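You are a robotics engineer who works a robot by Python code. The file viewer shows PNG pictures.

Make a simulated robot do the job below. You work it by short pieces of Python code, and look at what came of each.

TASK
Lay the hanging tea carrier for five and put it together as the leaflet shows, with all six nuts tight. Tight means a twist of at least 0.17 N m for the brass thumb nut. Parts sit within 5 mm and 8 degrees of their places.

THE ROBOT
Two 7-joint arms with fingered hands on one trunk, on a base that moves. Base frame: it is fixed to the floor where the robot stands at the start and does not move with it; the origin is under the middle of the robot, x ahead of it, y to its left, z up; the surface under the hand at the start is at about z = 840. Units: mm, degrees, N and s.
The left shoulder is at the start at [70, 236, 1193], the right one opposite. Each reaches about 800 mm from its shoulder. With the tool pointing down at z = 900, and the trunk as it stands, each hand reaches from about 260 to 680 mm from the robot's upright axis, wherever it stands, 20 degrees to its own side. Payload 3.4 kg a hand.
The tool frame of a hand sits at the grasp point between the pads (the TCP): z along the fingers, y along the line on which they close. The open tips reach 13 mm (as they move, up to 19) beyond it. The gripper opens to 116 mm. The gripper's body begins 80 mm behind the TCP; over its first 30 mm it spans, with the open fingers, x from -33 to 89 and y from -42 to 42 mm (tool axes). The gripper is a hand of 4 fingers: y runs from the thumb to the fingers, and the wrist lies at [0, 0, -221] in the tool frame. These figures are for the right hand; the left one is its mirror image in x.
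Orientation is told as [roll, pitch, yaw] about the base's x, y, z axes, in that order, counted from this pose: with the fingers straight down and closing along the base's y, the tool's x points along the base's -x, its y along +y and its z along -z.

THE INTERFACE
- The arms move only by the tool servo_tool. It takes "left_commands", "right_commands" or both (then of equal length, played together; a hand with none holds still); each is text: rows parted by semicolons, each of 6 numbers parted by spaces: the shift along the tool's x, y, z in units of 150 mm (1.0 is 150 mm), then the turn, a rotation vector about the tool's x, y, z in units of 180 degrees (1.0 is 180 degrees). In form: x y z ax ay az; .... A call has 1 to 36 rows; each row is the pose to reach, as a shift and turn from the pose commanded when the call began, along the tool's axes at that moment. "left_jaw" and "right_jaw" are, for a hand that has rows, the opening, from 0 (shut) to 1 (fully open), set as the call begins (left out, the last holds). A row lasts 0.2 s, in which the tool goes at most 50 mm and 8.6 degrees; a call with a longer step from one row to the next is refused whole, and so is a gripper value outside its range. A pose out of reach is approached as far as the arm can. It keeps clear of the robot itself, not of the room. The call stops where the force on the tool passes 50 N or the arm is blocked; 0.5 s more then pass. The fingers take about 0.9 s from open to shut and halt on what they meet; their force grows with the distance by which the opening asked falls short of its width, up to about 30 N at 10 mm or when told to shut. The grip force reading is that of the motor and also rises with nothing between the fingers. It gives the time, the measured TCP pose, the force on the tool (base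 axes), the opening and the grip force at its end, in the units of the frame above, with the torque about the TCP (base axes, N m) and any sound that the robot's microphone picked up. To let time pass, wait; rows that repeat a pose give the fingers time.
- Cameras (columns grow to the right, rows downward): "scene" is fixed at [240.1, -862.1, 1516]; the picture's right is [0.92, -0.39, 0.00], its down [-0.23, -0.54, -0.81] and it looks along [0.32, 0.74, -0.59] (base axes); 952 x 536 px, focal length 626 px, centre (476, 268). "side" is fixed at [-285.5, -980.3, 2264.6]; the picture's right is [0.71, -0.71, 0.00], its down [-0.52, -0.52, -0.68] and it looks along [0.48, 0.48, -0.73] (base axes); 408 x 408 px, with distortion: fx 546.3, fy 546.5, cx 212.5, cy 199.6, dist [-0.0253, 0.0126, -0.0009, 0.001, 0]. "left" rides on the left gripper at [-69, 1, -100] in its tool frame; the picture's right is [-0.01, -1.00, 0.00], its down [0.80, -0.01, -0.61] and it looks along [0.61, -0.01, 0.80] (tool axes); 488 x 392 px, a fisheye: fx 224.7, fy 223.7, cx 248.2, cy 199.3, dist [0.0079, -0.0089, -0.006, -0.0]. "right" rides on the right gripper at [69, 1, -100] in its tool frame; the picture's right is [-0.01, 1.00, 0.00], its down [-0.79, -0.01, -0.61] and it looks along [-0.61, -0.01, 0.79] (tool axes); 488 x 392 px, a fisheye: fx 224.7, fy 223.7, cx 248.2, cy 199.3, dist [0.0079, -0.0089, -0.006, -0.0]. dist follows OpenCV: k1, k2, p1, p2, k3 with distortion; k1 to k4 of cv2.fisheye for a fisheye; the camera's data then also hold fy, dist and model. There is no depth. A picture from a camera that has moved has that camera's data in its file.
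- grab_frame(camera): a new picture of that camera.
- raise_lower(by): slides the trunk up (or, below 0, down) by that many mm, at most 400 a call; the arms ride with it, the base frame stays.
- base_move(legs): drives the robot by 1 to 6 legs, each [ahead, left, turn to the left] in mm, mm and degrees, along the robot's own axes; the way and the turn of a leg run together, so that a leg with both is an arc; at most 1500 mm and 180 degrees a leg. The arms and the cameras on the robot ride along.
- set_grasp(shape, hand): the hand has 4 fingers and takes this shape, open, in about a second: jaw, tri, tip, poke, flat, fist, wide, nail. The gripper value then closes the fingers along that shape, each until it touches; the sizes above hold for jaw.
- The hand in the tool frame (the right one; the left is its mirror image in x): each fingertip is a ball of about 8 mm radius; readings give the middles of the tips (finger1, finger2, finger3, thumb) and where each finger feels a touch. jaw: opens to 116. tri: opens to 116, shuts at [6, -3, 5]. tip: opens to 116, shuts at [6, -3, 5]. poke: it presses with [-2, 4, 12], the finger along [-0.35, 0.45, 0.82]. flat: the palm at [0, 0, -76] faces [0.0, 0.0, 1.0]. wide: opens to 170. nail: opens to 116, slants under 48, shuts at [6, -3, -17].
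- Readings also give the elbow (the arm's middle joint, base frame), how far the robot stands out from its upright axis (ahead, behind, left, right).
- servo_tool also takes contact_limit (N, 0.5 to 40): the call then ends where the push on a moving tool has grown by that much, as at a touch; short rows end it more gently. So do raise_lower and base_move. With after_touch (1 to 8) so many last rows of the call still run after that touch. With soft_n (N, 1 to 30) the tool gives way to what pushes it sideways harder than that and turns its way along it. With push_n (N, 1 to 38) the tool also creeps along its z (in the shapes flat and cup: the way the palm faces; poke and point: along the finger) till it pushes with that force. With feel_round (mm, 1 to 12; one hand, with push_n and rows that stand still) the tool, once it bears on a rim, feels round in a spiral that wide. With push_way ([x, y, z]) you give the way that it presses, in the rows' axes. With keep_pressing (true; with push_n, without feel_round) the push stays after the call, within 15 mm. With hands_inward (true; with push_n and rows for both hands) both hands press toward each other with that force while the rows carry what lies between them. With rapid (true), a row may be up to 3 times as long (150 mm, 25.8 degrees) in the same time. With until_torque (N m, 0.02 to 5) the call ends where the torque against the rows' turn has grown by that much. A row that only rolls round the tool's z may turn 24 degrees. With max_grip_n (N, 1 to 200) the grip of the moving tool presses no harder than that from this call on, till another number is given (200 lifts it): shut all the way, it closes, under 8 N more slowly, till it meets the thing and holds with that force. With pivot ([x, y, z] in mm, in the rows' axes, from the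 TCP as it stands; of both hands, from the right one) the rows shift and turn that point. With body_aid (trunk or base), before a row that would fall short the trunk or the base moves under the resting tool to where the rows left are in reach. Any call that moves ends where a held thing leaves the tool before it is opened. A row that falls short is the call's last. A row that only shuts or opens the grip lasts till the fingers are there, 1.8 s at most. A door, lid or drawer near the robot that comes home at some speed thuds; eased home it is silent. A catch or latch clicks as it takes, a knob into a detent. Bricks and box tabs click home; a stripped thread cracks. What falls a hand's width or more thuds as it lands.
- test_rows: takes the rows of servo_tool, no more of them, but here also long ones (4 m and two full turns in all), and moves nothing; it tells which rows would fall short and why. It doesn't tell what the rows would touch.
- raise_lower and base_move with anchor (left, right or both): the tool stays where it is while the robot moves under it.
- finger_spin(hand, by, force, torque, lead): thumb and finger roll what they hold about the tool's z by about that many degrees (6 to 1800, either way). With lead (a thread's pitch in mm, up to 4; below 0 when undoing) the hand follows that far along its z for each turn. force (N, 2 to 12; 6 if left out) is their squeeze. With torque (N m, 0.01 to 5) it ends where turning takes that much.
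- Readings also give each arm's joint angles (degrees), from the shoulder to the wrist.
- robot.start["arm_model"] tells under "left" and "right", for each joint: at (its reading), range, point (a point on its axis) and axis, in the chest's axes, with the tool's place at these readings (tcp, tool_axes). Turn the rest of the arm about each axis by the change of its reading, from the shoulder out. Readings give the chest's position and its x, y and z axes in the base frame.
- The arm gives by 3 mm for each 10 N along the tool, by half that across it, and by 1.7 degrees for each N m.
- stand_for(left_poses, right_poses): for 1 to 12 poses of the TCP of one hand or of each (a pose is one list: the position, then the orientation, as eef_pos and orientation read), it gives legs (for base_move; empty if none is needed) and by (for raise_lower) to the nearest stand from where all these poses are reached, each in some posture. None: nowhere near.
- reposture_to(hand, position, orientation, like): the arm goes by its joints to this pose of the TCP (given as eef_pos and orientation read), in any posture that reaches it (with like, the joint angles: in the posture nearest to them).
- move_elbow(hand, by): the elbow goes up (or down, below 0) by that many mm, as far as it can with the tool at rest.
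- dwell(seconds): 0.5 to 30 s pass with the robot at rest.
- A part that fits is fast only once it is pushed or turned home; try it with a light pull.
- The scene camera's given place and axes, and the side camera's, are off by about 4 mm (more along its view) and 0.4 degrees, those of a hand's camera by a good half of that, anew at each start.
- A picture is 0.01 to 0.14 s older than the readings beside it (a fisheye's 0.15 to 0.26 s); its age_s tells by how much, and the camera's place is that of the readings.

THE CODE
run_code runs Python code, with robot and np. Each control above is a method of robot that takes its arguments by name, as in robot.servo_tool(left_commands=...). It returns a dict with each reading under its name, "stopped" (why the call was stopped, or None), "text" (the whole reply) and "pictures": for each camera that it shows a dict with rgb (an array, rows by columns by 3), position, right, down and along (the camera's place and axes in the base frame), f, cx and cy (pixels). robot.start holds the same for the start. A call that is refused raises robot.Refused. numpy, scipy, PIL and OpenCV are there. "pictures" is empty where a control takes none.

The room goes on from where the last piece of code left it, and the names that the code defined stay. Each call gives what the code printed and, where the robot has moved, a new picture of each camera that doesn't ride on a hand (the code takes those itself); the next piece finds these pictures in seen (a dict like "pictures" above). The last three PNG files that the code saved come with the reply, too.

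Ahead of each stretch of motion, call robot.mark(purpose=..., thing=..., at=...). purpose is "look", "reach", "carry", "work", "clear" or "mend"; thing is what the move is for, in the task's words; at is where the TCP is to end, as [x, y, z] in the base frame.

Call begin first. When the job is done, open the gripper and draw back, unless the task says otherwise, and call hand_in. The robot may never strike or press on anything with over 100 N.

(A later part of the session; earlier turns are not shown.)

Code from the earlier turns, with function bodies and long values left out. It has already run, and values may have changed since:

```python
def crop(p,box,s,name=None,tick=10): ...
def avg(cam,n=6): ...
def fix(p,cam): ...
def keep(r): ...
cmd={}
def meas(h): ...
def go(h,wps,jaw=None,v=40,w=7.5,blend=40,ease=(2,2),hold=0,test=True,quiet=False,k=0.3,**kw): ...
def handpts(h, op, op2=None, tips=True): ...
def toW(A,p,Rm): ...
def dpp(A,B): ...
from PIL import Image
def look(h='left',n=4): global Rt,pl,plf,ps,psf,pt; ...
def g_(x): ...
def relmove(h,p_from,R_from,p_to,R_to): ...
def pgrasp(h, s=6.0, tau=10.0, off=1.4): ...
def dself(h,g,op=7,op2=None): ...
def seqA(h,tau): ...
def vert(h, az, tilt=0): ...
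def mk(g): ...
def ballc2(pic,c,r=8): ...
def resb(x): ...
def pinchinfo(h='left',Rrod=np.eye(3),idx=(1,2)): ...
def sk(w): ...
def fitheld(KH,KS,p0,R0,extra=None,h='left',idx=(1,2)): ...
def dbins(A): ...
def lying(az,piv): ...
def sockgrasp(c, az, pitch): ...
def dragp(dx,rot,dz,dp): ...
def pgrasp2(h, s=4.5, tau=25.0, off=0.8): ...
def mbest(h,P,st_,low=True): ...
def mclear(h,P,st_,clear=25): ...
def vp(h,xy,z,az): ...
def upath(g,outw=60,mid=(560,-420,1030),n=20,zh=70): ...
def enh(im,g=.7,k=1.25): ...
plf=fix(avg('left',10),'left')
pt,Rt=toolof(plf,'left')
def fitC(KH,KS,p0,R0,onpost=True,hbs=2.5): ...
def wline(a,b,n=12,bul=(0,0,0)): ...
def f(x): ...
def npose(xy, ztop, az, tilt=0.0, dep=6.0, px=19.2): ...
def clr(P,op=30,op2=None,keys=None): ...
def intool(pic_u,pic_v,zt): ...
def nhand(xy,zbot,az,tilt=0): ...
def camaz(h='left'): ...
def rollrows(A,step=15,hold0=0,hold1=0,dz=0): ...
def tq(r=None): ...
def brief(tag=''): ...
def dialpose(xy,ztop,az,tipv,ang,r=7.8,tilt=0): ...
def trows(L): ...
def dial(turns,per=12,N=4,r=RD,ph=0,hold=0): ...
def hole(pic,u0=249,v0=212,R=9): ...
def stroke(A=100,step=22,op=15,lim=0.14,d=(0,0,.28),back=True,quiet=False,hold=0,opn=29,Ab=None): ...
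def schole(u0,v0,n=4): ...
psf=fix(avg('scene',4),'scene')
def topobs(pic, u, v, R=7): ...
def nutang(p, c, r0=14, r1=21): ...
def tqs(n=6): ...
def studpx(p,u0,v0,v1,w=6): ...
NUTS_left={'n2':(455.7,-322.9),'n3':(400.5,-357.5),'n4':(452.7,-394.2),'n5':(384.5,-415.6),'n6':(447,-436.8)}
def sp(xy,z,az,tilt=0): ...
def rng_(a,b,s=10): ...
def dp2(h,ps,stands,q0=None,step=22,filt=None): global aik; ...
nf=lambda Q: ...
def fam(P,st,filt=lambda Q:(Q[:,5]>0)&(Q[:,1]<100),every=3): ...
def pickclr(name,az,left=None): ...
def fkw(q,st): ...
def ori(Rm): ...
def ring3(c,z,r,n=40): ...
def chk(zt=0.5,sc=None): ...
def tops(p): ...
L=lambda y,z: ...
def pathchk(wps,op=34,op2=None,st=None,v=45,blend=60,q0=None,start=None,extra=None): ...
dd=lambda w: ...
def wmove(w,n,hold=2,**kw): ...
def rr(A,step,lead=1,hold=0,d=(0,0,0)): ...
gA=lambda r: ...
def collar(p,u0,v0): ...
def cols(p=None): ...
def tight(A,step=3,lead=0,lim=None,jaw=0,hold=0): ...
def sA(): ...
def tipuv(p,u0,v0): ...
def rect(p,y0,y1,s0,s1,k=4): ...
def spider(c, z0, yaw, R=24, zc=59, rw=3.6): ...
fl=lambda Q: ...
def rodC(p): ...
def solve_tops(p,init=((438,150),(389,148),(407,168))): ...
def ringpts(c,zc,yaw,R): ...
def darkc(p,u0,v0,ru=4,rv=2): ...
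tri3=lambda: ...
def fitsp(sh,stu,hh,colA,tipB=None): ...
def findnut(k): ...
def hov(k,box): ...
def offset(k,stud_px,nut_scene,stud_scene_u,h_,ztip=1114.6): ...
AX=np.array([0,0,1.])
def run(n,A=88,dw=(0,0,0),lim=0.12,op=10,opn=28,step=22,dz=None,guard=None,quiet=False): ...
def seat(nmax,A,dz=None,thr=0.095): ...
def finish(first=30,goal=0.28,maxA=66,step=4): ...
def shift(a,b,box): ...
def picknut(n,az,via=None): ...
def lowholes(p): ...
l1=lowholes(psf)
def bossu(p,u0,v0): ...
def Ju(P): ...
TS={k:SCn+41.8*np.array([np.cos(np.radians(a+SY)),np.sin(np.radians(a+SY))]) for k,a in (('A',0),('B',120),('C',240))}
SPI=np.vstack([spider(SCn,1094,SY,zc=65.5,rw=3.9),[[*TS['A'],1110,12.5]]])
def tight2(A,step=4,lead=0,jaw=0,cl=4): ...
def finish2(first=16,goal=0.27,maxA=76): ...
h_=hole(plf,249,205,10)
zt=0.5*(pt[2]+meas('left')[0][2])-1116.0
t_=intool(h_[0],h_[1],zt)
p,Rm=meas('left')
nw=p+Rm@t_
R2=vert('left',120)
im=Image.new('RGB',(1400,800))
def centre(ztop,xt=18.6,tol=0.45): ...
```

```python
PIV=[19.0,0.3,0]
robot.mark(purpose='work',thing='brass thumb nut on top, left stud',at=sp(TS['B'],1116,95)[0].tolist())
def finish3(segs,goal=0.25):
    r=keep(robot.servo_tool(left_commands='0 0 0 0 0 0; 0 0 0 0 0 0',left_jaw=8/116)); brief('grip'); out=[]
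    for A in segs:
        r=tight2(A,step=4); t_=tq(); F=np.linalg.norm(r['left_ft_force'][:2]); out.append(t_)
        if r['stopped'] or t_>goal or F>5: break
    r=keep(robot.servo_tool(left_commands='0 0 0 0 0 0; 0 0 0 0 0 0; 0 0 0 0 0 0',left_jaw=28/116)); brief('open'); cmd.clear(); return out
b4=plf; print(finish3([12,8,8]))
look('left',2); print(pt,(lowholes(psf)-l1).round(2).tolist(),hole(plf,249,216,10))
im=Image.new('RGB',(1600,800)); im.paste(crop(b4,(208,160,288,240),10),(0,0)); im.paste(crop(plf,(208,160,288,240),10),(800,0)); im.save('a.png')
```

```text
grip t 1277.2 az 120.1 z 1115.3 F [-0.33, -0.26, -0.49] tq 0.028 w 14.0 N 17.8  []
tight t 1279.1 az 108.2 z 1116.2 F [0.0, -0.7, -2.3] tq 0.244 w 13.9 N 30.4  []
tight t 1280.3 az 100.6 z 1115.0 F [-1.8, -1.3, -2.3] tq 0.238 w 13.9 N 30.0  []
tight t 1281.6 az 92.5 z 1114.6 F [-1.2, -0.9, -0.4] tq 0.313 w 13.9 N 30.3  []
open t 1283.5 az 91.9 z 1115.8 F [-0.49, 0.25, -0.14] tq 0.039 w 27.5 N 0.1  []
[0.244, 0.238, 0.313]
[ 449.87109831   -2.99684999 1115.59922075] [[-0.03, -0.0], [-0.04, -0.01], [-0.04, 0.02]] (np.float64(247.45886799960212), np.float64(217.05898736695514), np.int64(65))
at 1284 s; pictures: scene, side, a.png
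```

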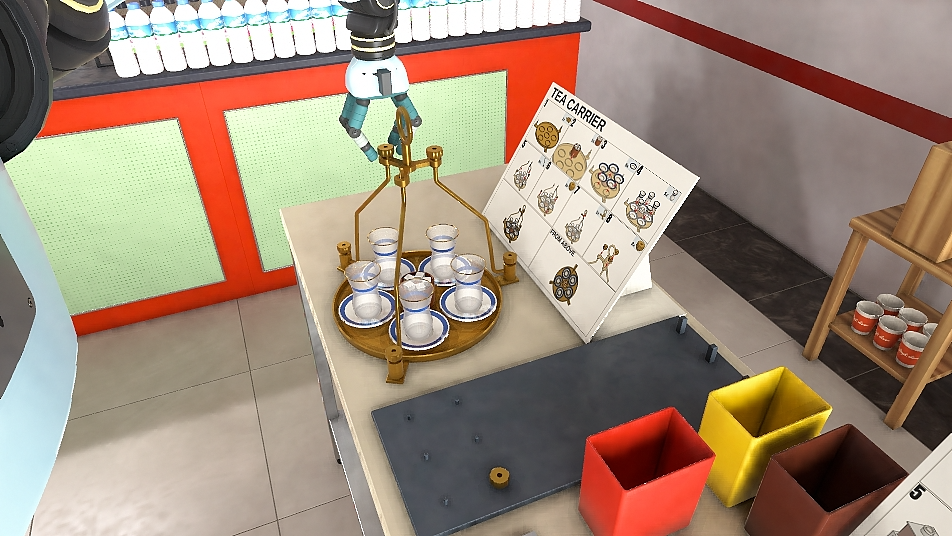

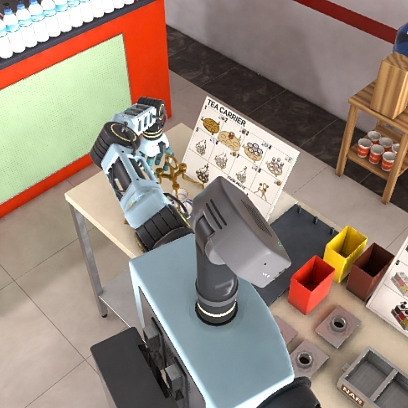

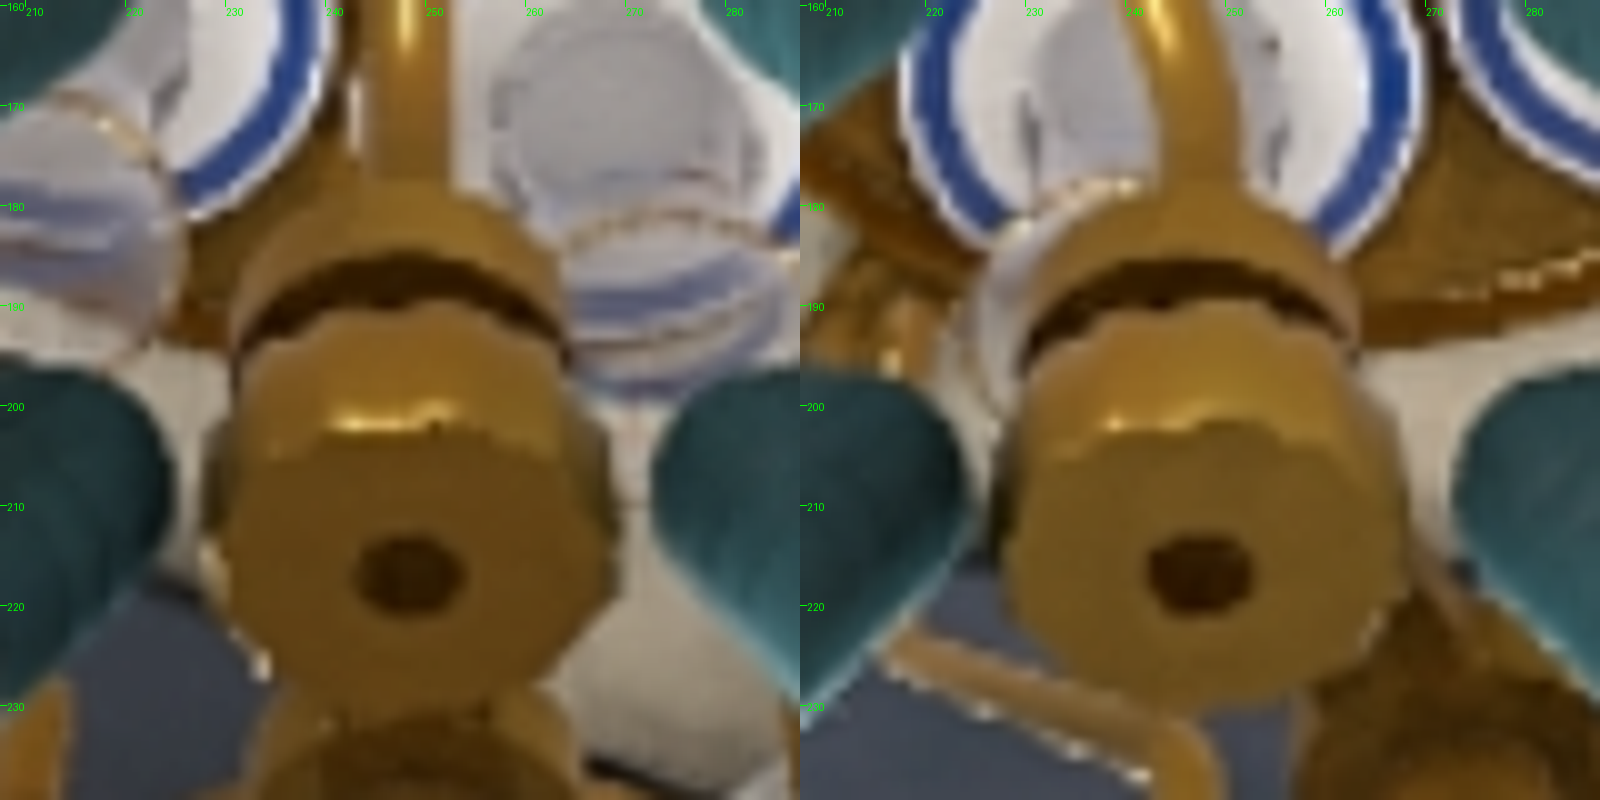

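```python
NUTS_left.pop('n4',None); print({a:round(pickclr('n6',a)) for a in range(170,251,10)})
SPI=np.vstack([SPI,[[*TS['B'],1110,12.5]]])
p,Rm=meas('left'); Pk=sp(NUTS_left['n6'],930,215)
wps=[(p+[-5,12,40],Rm),(np.array([385,0,1175.]),vert('left',118)),(np.array([370,-200,1150.]),vert('left',160)),(np.array([410,-400,1030.]),vert('left',200)),Pk]
ps,qs=pathchk(wps,op=34,v=42,blend=45)
robot.mark(purpose='clear',thing='brass thumb nut on top, left stud',at=wps[1][0].tolist())
if min(dpp(toW(handpts('left',34),*P),SPI) for P in ps)>3:
    robot.mark(purpose='reach',thing='brass thumb nut',at=sp(NUTS_left['n6'],865,215)[0].tolist())
    go('left',wps[:1],v=25,ease=(1,0),quiet=True) if False else None
    go('left',wps,v=42,w=8.3,blend=45,hold=2,jaw=33)
    n=findnut('n6'); crop(psf,(370,100,450,195),10,'b.png')
```

```text
{170: 22, 180: 23, 190: 22, 200: 18, 210: 15, 220: 16, 230: 20, 240: 26, 250: 33}
20 rows {'leaf': 296, 'glass': 181, 'bins': 38, 'table': 73, 'spider': 8, 'rod3': 47, 'rod1': 14, 'rod2': 57, 'nutB': 235, 'nutC': 183, 'nutA': 279} arm 192 err 73.6 margin 2 [-64. 145.  -0. 111. -62.   9. 170.]
every row is in reach
left fingertips at the last pose, as now bent (base frame): [[430.0, -476.0, 925.0], [461.0, -454.0, 925.0], [436.0, -418.0, 925.0], [405.0, -440.0, 925.0]]
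t 1289.0  | pos [432.1, -445.8, 932.2] ori [0.2, -0.1, -145.2] F [0.5, 0.1, 0.0] T [-0.01, -0.02, -0.02] w 32.6 grip 0.0 q [   4.   50.  -35.  101. -137.   75.  172.]
      left_mean force: [0.08, 0.0, -0.25]
[247.8762562  159.68797523] (np.float64(248.59506279774794), np.float64(160.54265915980943), np.int64(34)) [ 447.31309432 -435.85297523  864.        ] [ 432.88513048 -445.78130373  931.58953851] [ 432.1 -445.8  932.2] [219.1, -248.4, 1250.7]
at 1289 s; pictures: scene, side, a.png, b.png
```

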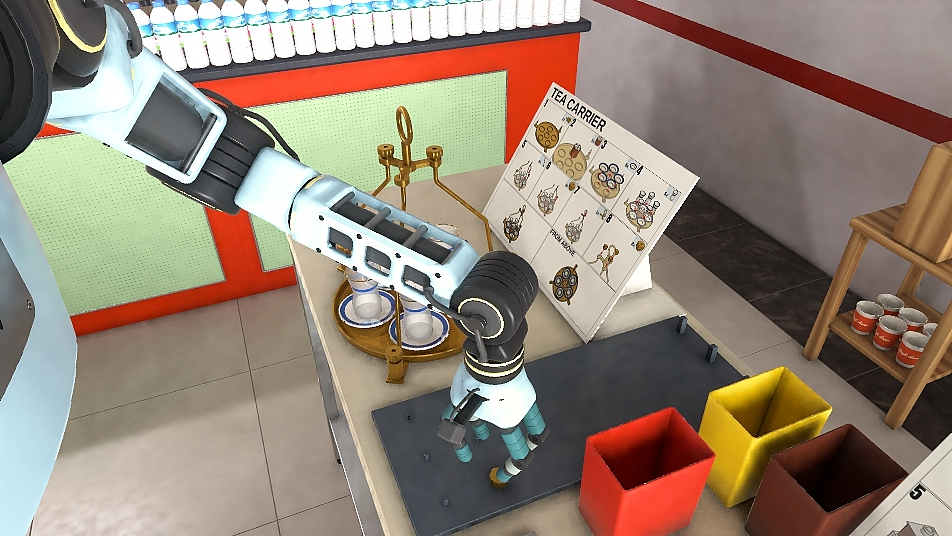

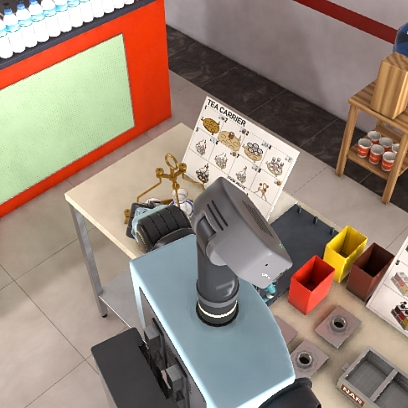

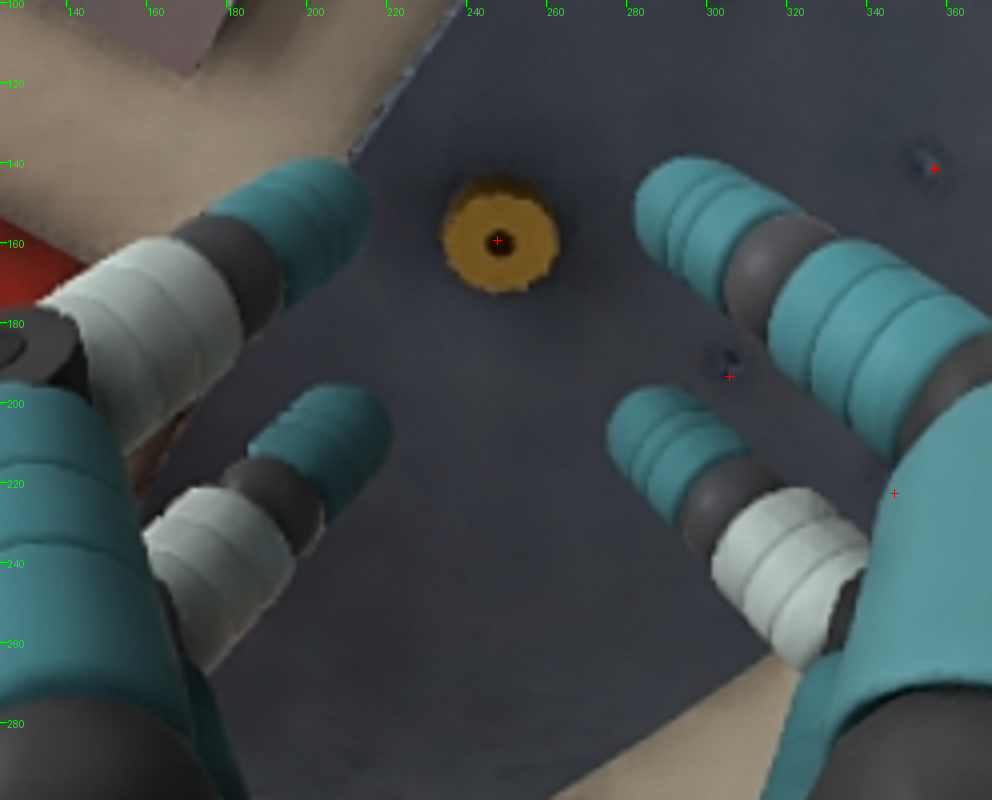

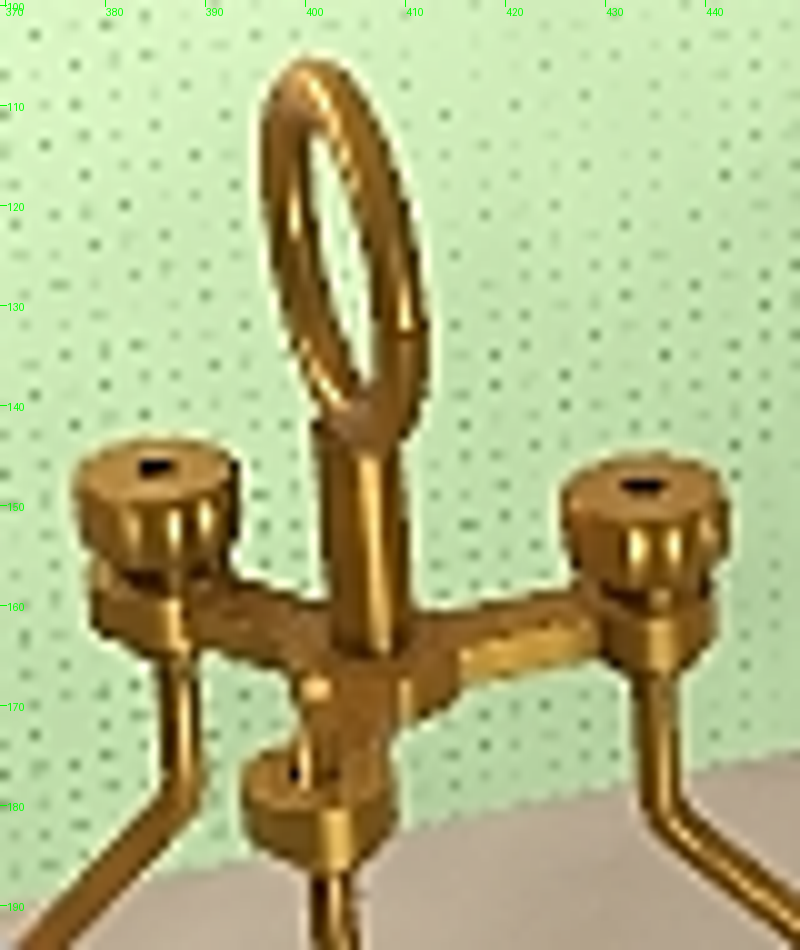

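```python
print({k:round(v) for k,v in clr(sp(n[:2],865,200),33).items()})
cmd.clear()
uC=bossu(psf,402,180); print(uC,darkc(psf,433.5,148),darkc(psf,385,146.3))
if picknut(n,200,via=30):
    for a in range(170,290,10): print(a,[round(dpp(toW(handpts('left',*o),*sp(TS['C'],1116.5,a)),SPI[SPI[:,2]>1102])) for o in ((28,28),(2,23))],end='; ')
    p,Rm=meas('left'); Ph=sp(TS['C'],1139,235)
    wps=[(p+[0,0,70],Rm),(np.array([420,-300,1090.]),vert('left',208)),(np.array([425,-150,1175.]),vert('left',228)),(Ph[0]+[-6,-10,25],Ph[1]),Ph]
    print(); ps,qs=pathchk(wps,op=2,op2=23,v=42,blend=45)
```

```text
{'leaf': 275, 'glass': 214, 'bins': 47, 'table': 8, 'spider': 288, 'rod3': 336, 'rod1': 364, 'rod2': 168, 'nutB': 460, 'nutC': 165, 'nutA': 371}
401.45 (np.float64(433.83807923956243), np.float64(148.1156635391486)) (np.float64(385.07038878357594), np.float64(146.2876354662184))
t 1290.8  | pos [431.0, -440.7, 865.7] ori [0.0, 0.2, -159.7] F [0.6, -0.9, 0.1] T [-0.03, 0.02, 0.0] w 32.6 grip 0.0 q [   6.   44.  -41.   87. -139.   66.  154.]
      left_mean force: [-0.06, 0.04, -0.26]
(np.float64(246.5359171143515), np.float64(211.7615502686109), np.int64(65)) [16.29701399  1.58533137  0.76960748] [ 430.45041241 -442.02280161  864.43921497]
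grip t 1292.0 az -159.6 z 865.2 F [0.16, 0.2, -0.07] tq -0.003 w 14.4 N 16.0  []
170 [-2, -2]; 180 [4, 4]; 190 [10, 10]; 200 [15, 15]; 210 [17, 17]; 220 [19, 19]; 230 [19, 19]; 240 [18, 18]; 250 [15, 15]; 260 [11, 11]; 270 [7, 7]; 280 [3, 2]; 
15 rows {'leaf': 280, 'glass': 175, 'bins': 48, 'table': 21, 'spider': 16, 'rod3': 60, 'rod1': 57, 'rod2': 16, 'nutB': 289, 'nutC': 171, 'nutA': 292} arm 202 err 0.0 margin 9 [ 15. 114. -57.  90. -61.  54. 135.]
every row is in reach
left fingertips at the last pose, as now bent (base frame): [[431.0, -126.0, 1139.0], [464.0, -103.0, 1135.0], [437.0, -84.0, 1135.0], [423.0, -121.0, 1138.0]]
at 1292 s; pictures: scene, side, b.png
```

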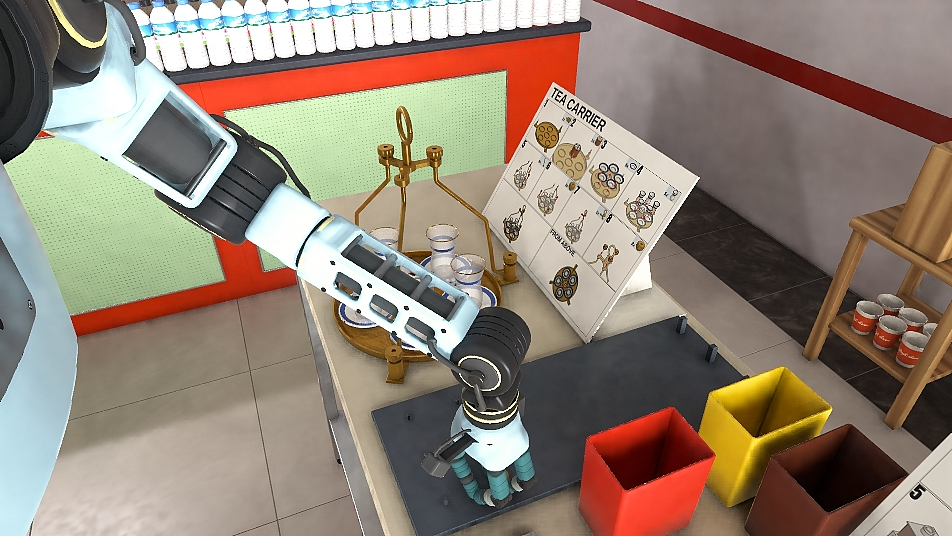

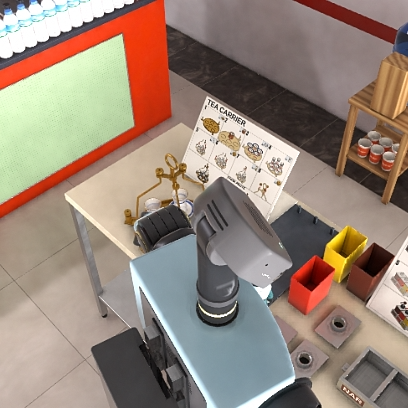

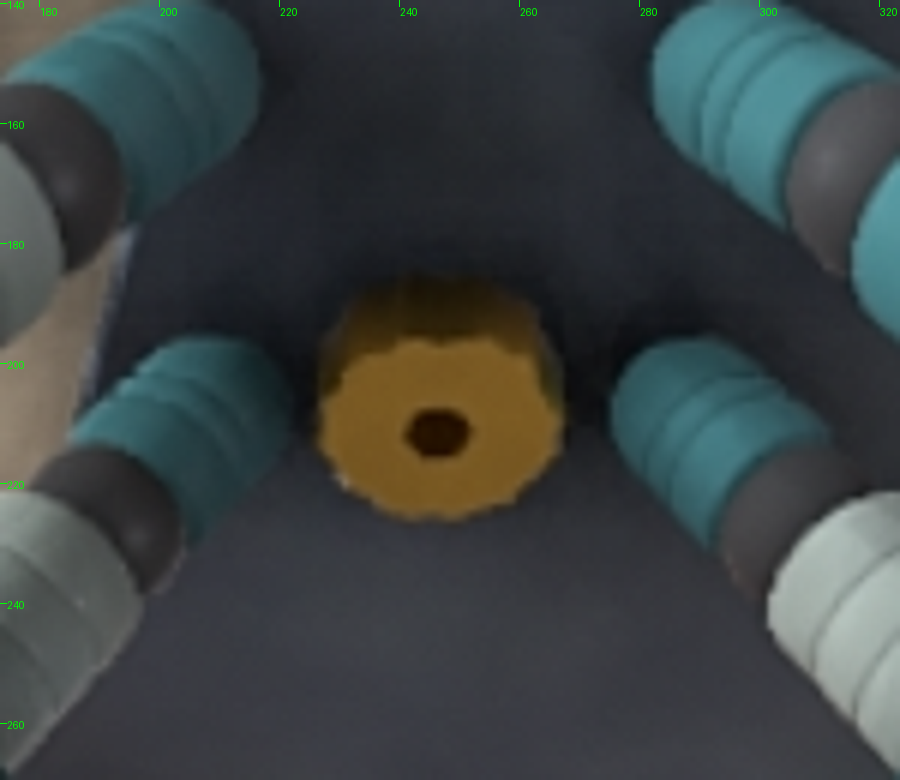

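```python
TS['C']=TS['C']+[-0.4,0.2]
Ph=sp(TS['C'],1139,222)
wps=[(p+[0,0,70],Rm),(np.array([420,-300,1090.]),vert('left',206)),(np.array([420,-150,1175.]),vert('left',220)),(Ph[0]+[-8,-9,25],Ph[1]),Ph]
robot.mark(purpose='carry',thing='brass thumb nut',at=sp(TS['C'],1123,222)[0].tolist())
go('left',wps,v=42,blend=45,ease=(3,3),hold=3)
h_=hov('C',(376,135,426,192))
```

```text
t 1296.7  | pos [434.9, -107.2, 1139.1] ori [-0.1, 0.0, -138.5] F [0.5, 0.1, -0.1] T [-0.04, -0.01, -0.04] w 15.7 grip 17.6 q [ 12. 116. -56.  90. -57.  52. 120.]
      left_mean force: [-0.04, 0.39, -0.49] / left_touch: [-, [18.0, 11.4, 3.7], [19.7, -12.6, 4.1], -]
(np.float64(249.66113978258483), np.float64(213.65586911167233), np.int64(71)) [17.51530875 -0.23786053  0.5       ] [ 436.10487002 -104.42269787 1139.24161515] [ 434.9 -107.2 1139.1] [195.2, -182.2, 1530.6]
at 1297 s; pictures: scene, side, a.png
```

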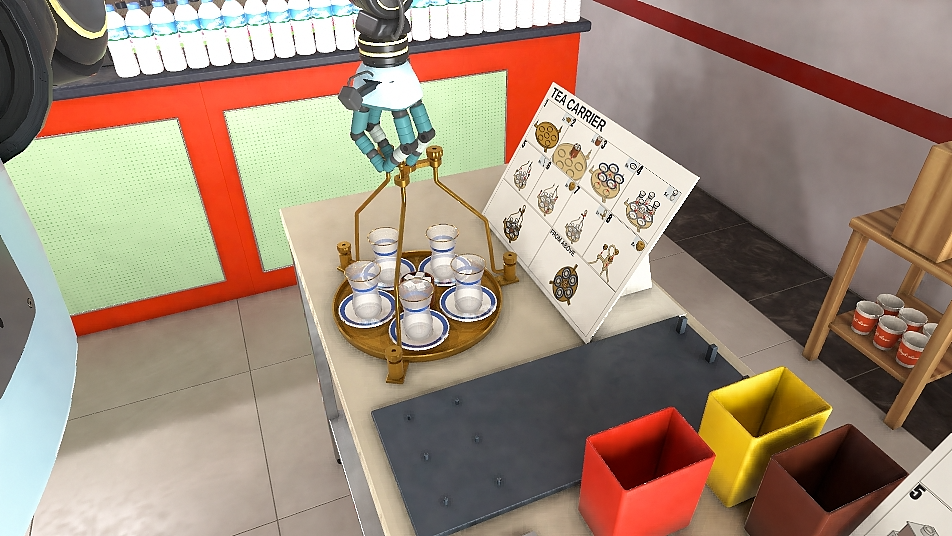

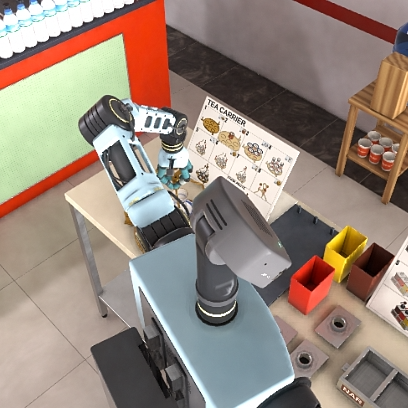

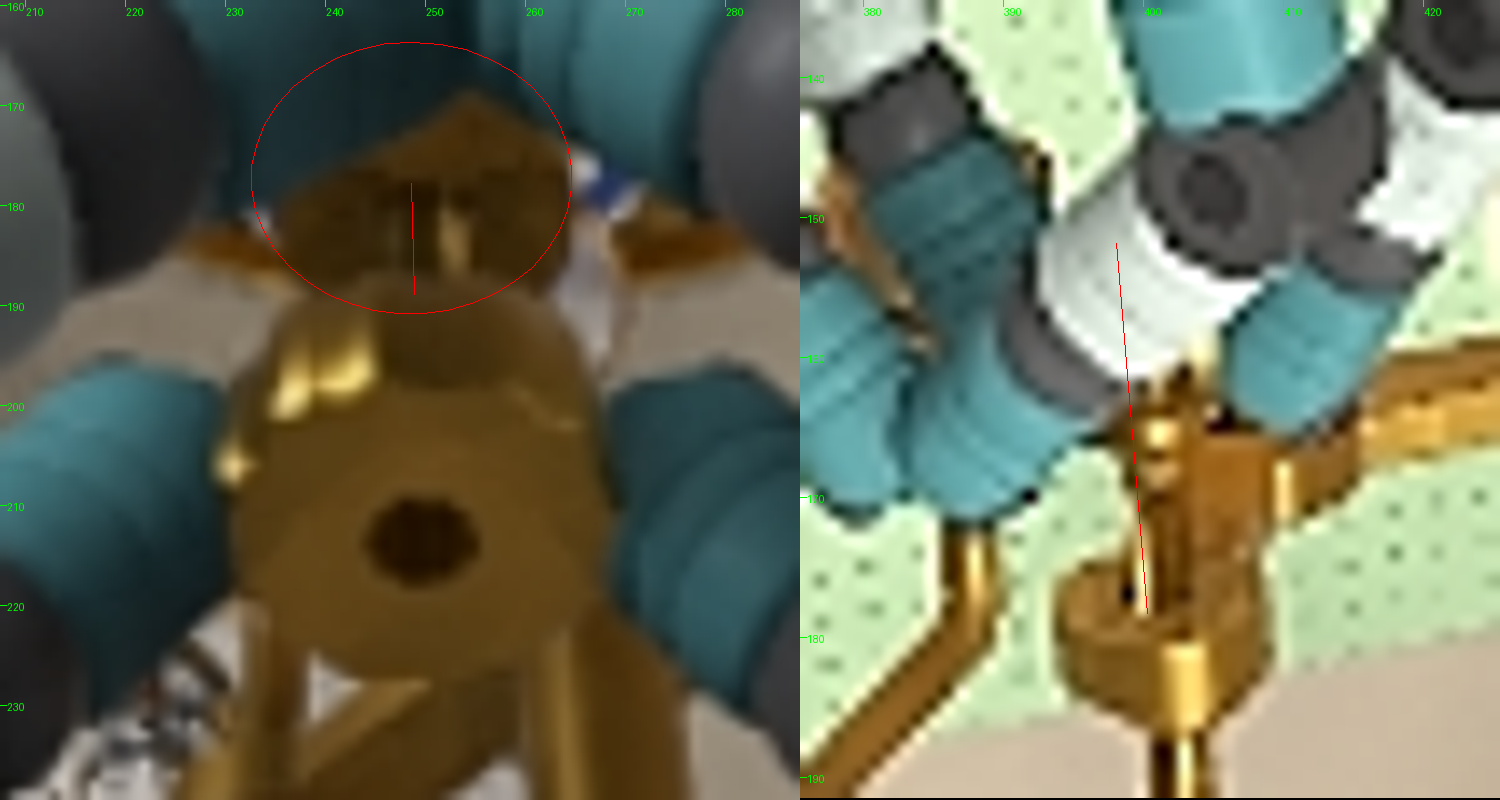

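```python
dt=intool(250.4,183.2,38.7)-intool(h_[0],h_[1],0.3); print(dt)
d=Rt@[dt[0]+0.3,dt[1],0]
wmove([d[0],d[1],-5],3,hold=4)
h_=hov('C',(376,135,426,192))
```

```text
[ 4.0121916  -0.96761107 38.4       ]
move t 1298.2 az -138.4 z 1133.4 F [-0.2, 0.23, -0.76] tq 0.024 w 15.7 N 17.4  []
(np.float64(249.66799580272823), np.float64(213.64868835257084), np.int64(70)) [17.50972163 -0.24177518  0.5       ] [ 437.16814662 -102.62636201 1132.52136559] [ 438.5 -102.5 1133.4] [198.8, -180.0, 1530.2]
at 1298 s; pictures: scene, side, a.png
```

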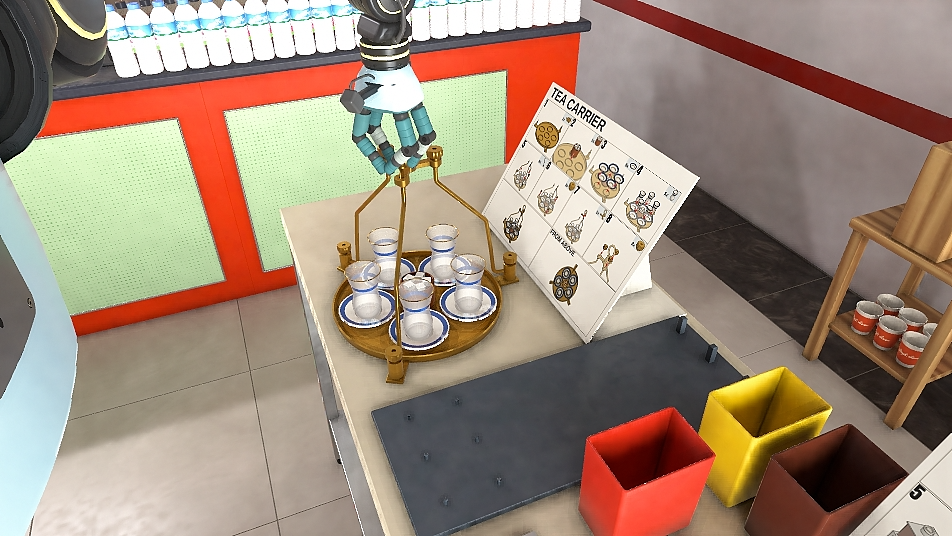

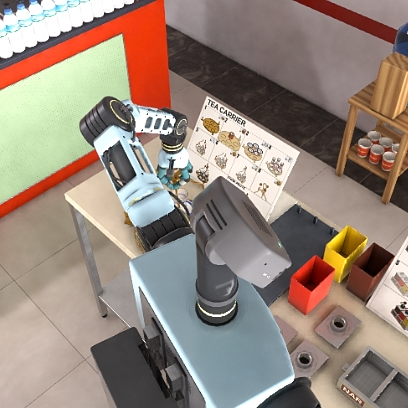

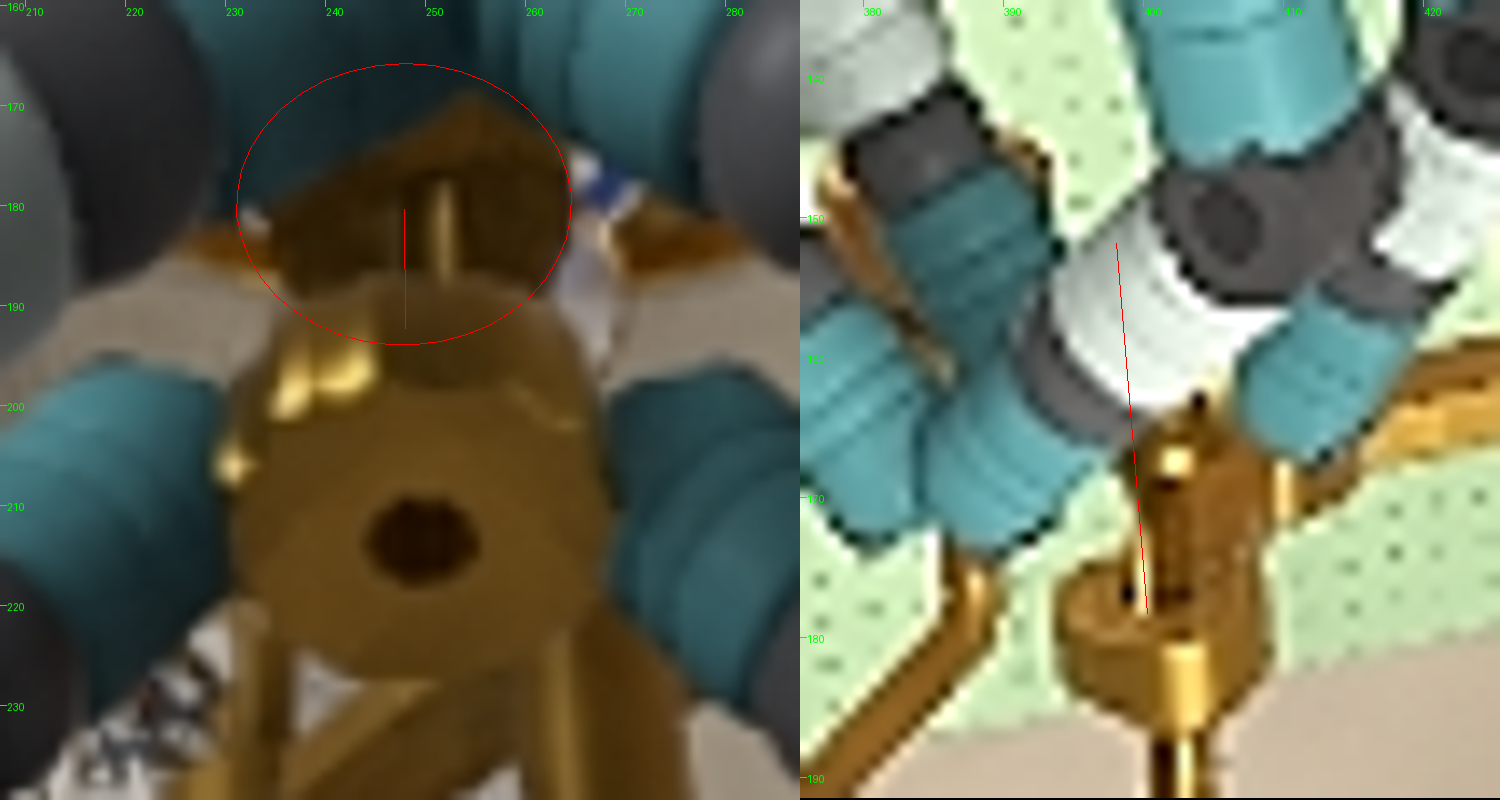

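```python
print('A start',intool(247,184.5,22)[0]+10.9,'nut',intool(248.9,216.75,-0.3)[0]); print('B start',intool(250.5,179.3,23.5)[0]+10.9,'nut',intool(249.9,213.97,0.8)[0])
print('C now',intool(249.5,174.5,32.5)[0]+10.9,'stud foot',intool(249.5,180.7,32.5),'nut',intool(h_[0],h_[1],0.8))
p8=fix(avg('left',10),'left'); a=p8['rgb'][165:200,228:272].astype(float); a=np.clip(a/110,0,1)**0.8*255
q=dict(p8); q['rgb']=np.clip((p8['rgb'].astype(float)/110)**0.9*255,0,255).astype(np.uint8); crop(q,(226,162,274,200),24,'a.png',tick=5)
```

```text
A start 22.307364960918044 nut 19.229217697824566
B start 19.277549684374186 nut 18.02087765402439
C now 21.099835406266457 stud foot [15.21500682 -0.41260817 32.5       ] nut [17.77123854 -0.2481243   0.8       ]
at 1298 s; pictures: a.png
```

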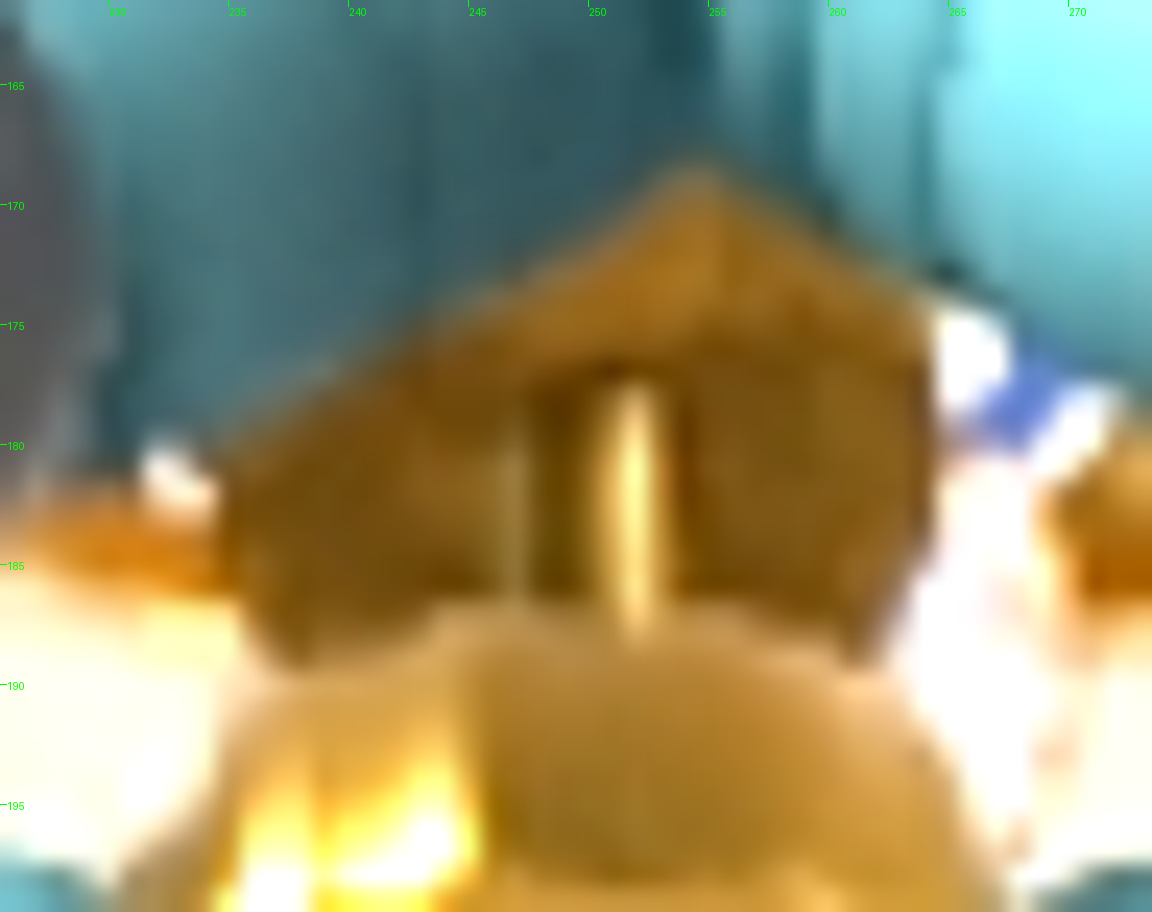

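```python
d=Rt@[-2.0,-0.1,0]
r=wmove([d[0],d[1],-1],1,hold=1,contact_limit=3)
r=wmove([0,0,-9.5],5,hold=2,contact_limit=3)
h_=hov('C',(376,135,426,192))
```

```text
move t 1299.0 az -138.5 z 1133.0 F [0.0, 0.8, 0.0] tq -0.022 w 15.7 N 17.0  []
move t 1300.6 az -138.5 z 1124.1 F [-0.14, 0.12, 0.47] tq -0.013 w 15.7 N 16.7  []
(np.float64(249.66763622261004), np.float64(213.6549350397518), np.int64(71)) [17.51456707 -0.24162984  0.5       ] [ 436.75437466 -103.31817293 1123.07291473] [ 437.6 -104.9 1124.1] [197.7, -178.8, 1526.4]
at 1301 s; pictures: scene, side, a.png
```

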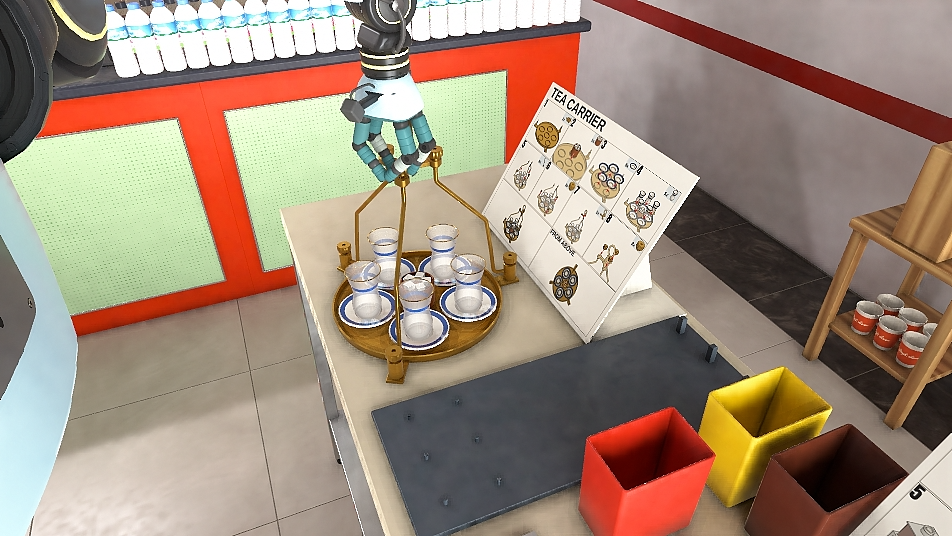

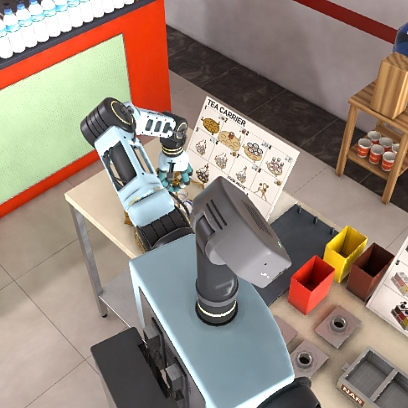

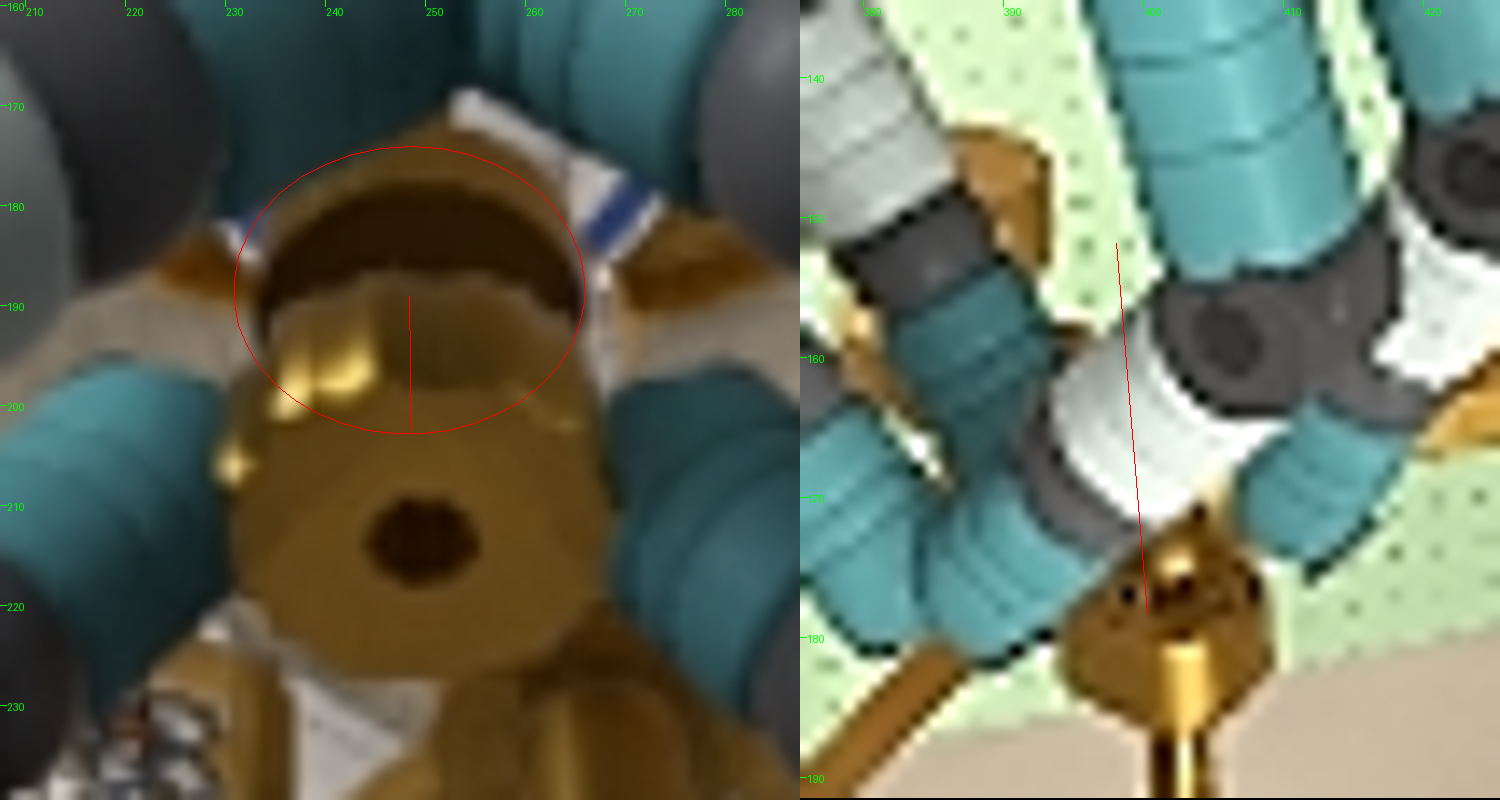

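```python
import inspect
robot.mark(purpose='work',thing='brass thumb nut on the near rod (top)',at=[437,-104,1117])
PIV=[17.9,-0.2,0]
r=keep(robot.servo_tool(left_commands=rr(36,14,lead=0,d=AX*1.4,hold=1),pivot=PIV,until_torque=0.14,rapid=True)); cmd.clear(); brief('stroke')
h_=chk(zt=0.5,sc=(375,120,450,215))
```

```text
stroke t 1302.0 az -174.3 z 1120.9 F [0.6, -2.0, -2.4] tq 0.007 w 15.7 N 17.6  []
pt [ 432.4  -92.7 1121.9] hole [249.4 213.6  66. ] [17.45 -0.06  0.5 ] tops [434.32, 388.13, 399.06] elbow [193.4, -177.7, 1517.2] [15.5, 112.3, -59.3, 87.0, -60.0, 52.4, 82.8]
at 1302 s; pictures: scene, side, a.png
```

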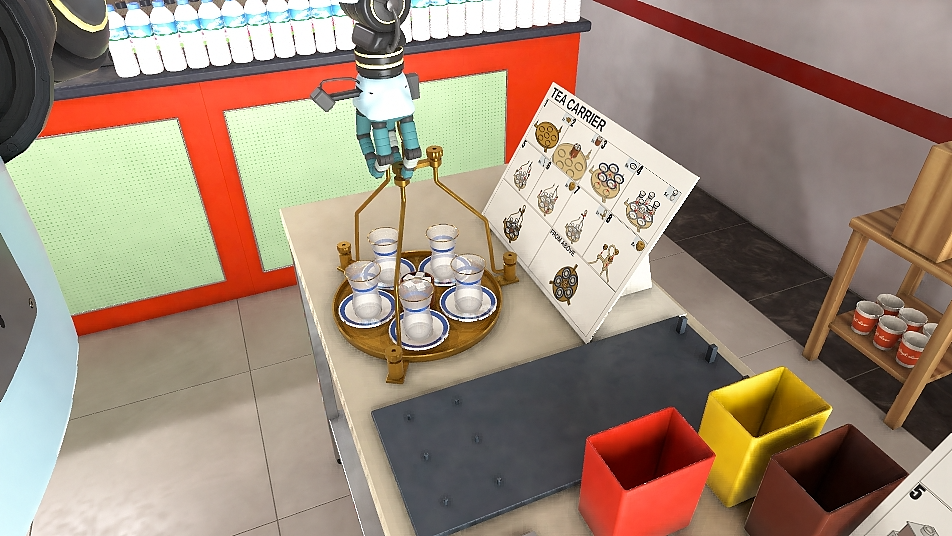

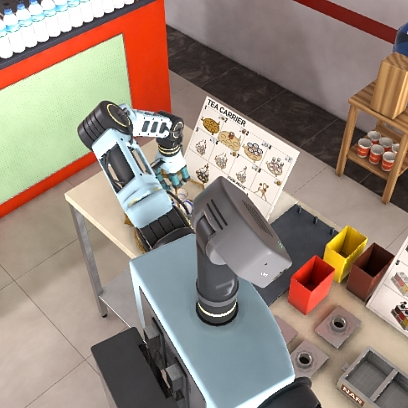

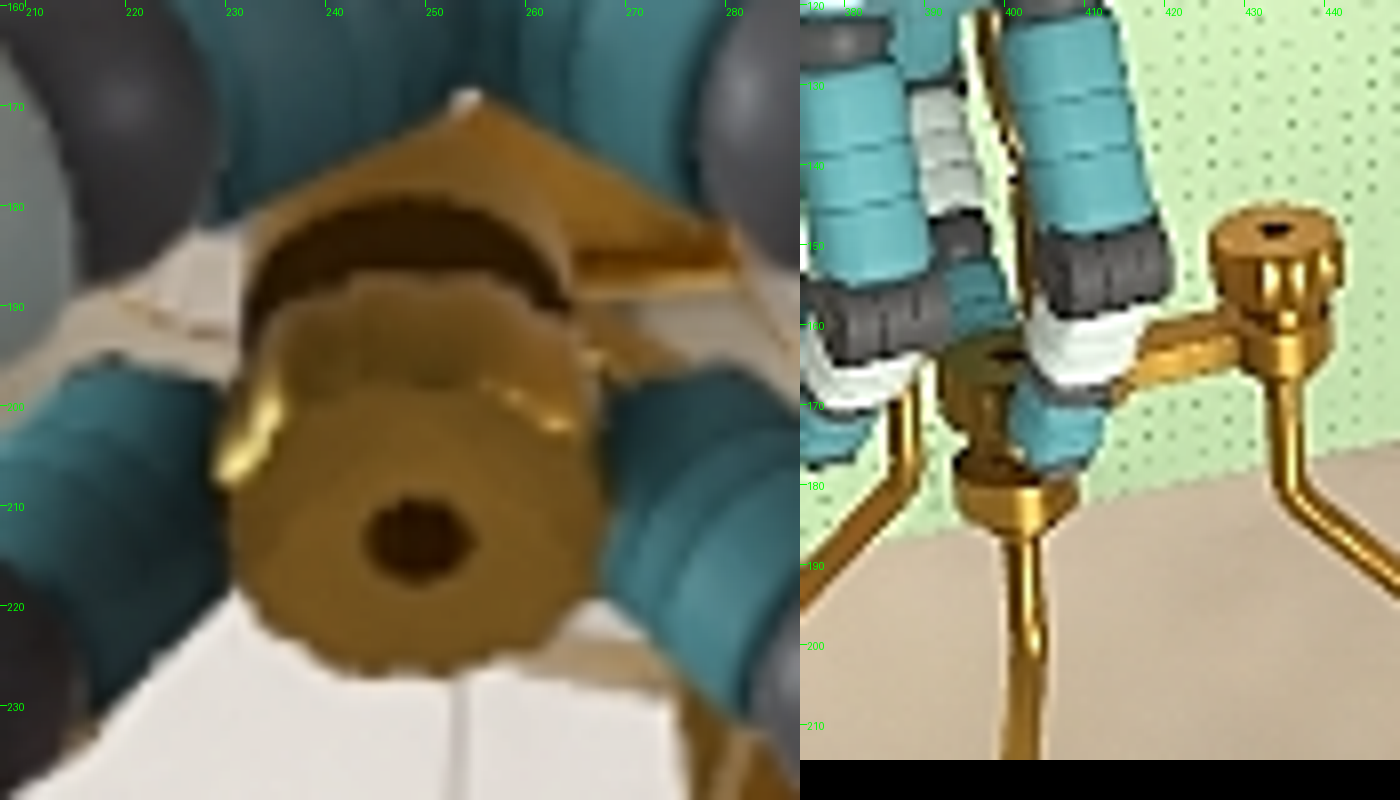

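```python
r=keep(robot.dwell(seconds=0.6)); brief('dwell'); print(r['text'])
```

```text
dwell t 1302.6 az -174.2 z 1120.8 F [0.62, -1.6, -0.64] tq 0.02 w 15.7 N 17.1  []
time: 1302.6
left_eef_pos: [431.9, -93.3, 1120.8]
left_orientation: [-0.2, -0.1, -174.2]
left_ft_force: [0.3, -1.5, -0.4]
left_mean force: [0.62, -1.6, -0.64]
left_wrist_torque: [-0.02, 0.01, -0.01]
left_grip_width: 15.7
left_finger_force: 17.1
left_shape: tip
left_fingertips: [[-18.6, 2.3, -0.3], [19.7, 15.5, 4.1], [19.5, -17.2, 3.6], [-19.3, -7.6, 1.4]]
left_touch: [-, [17.6, 11.2, 3.8], [18.8, -11.7, 4.2], -]
left_joint angles: [15.4, 112.3, -59.3, 87.0, -60.0, 52.4, 83.0]
left_elbow: [193.4, -177.7, 1517.2]
right_eef_pos: [299.4, -1008.2, 1409.4]
right_orientation: [0.0, 0.2, -15.2]
right_ft_force: [-0.5, 0.5, 0.5]
right_mean force: [-0.29, -0.08, 0.21]
right_wrist_torque: [-0.01, -0.06, 0.0]
right_grip_width: 0.0
right_finger_force: 0.1
right_shape: flat
right_fingertips: [[18.9, 32.2, 14.7], [-19.1, 10.2, 13.0], [-19.5, -10.1, 13.5], [19.4, 21.5, 2.3]]
right_joint angles: [-5.6, 132.5, 25.4, 112.3, -44.8, 87.3, 123.4]
right_elbow: [-1.2, -1086.2, 1624.6]
trunk travel left (down, up): [-942.0, -2.0]
robot x, y, heading: [7.5, -641.8, -15.3]
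stands out: [432.0, 263.0, 702.0, 506.0]
chest position: [6.0, -640.0, 1435.9]
chest axes: [[0.9654, -0.2607, -0.0016], [0.2607, 0.9654, -0.0007], [0.0018, 0.0003, 1.0]]
stops so far: 1
at 1303 s; pictures: scene, side
```

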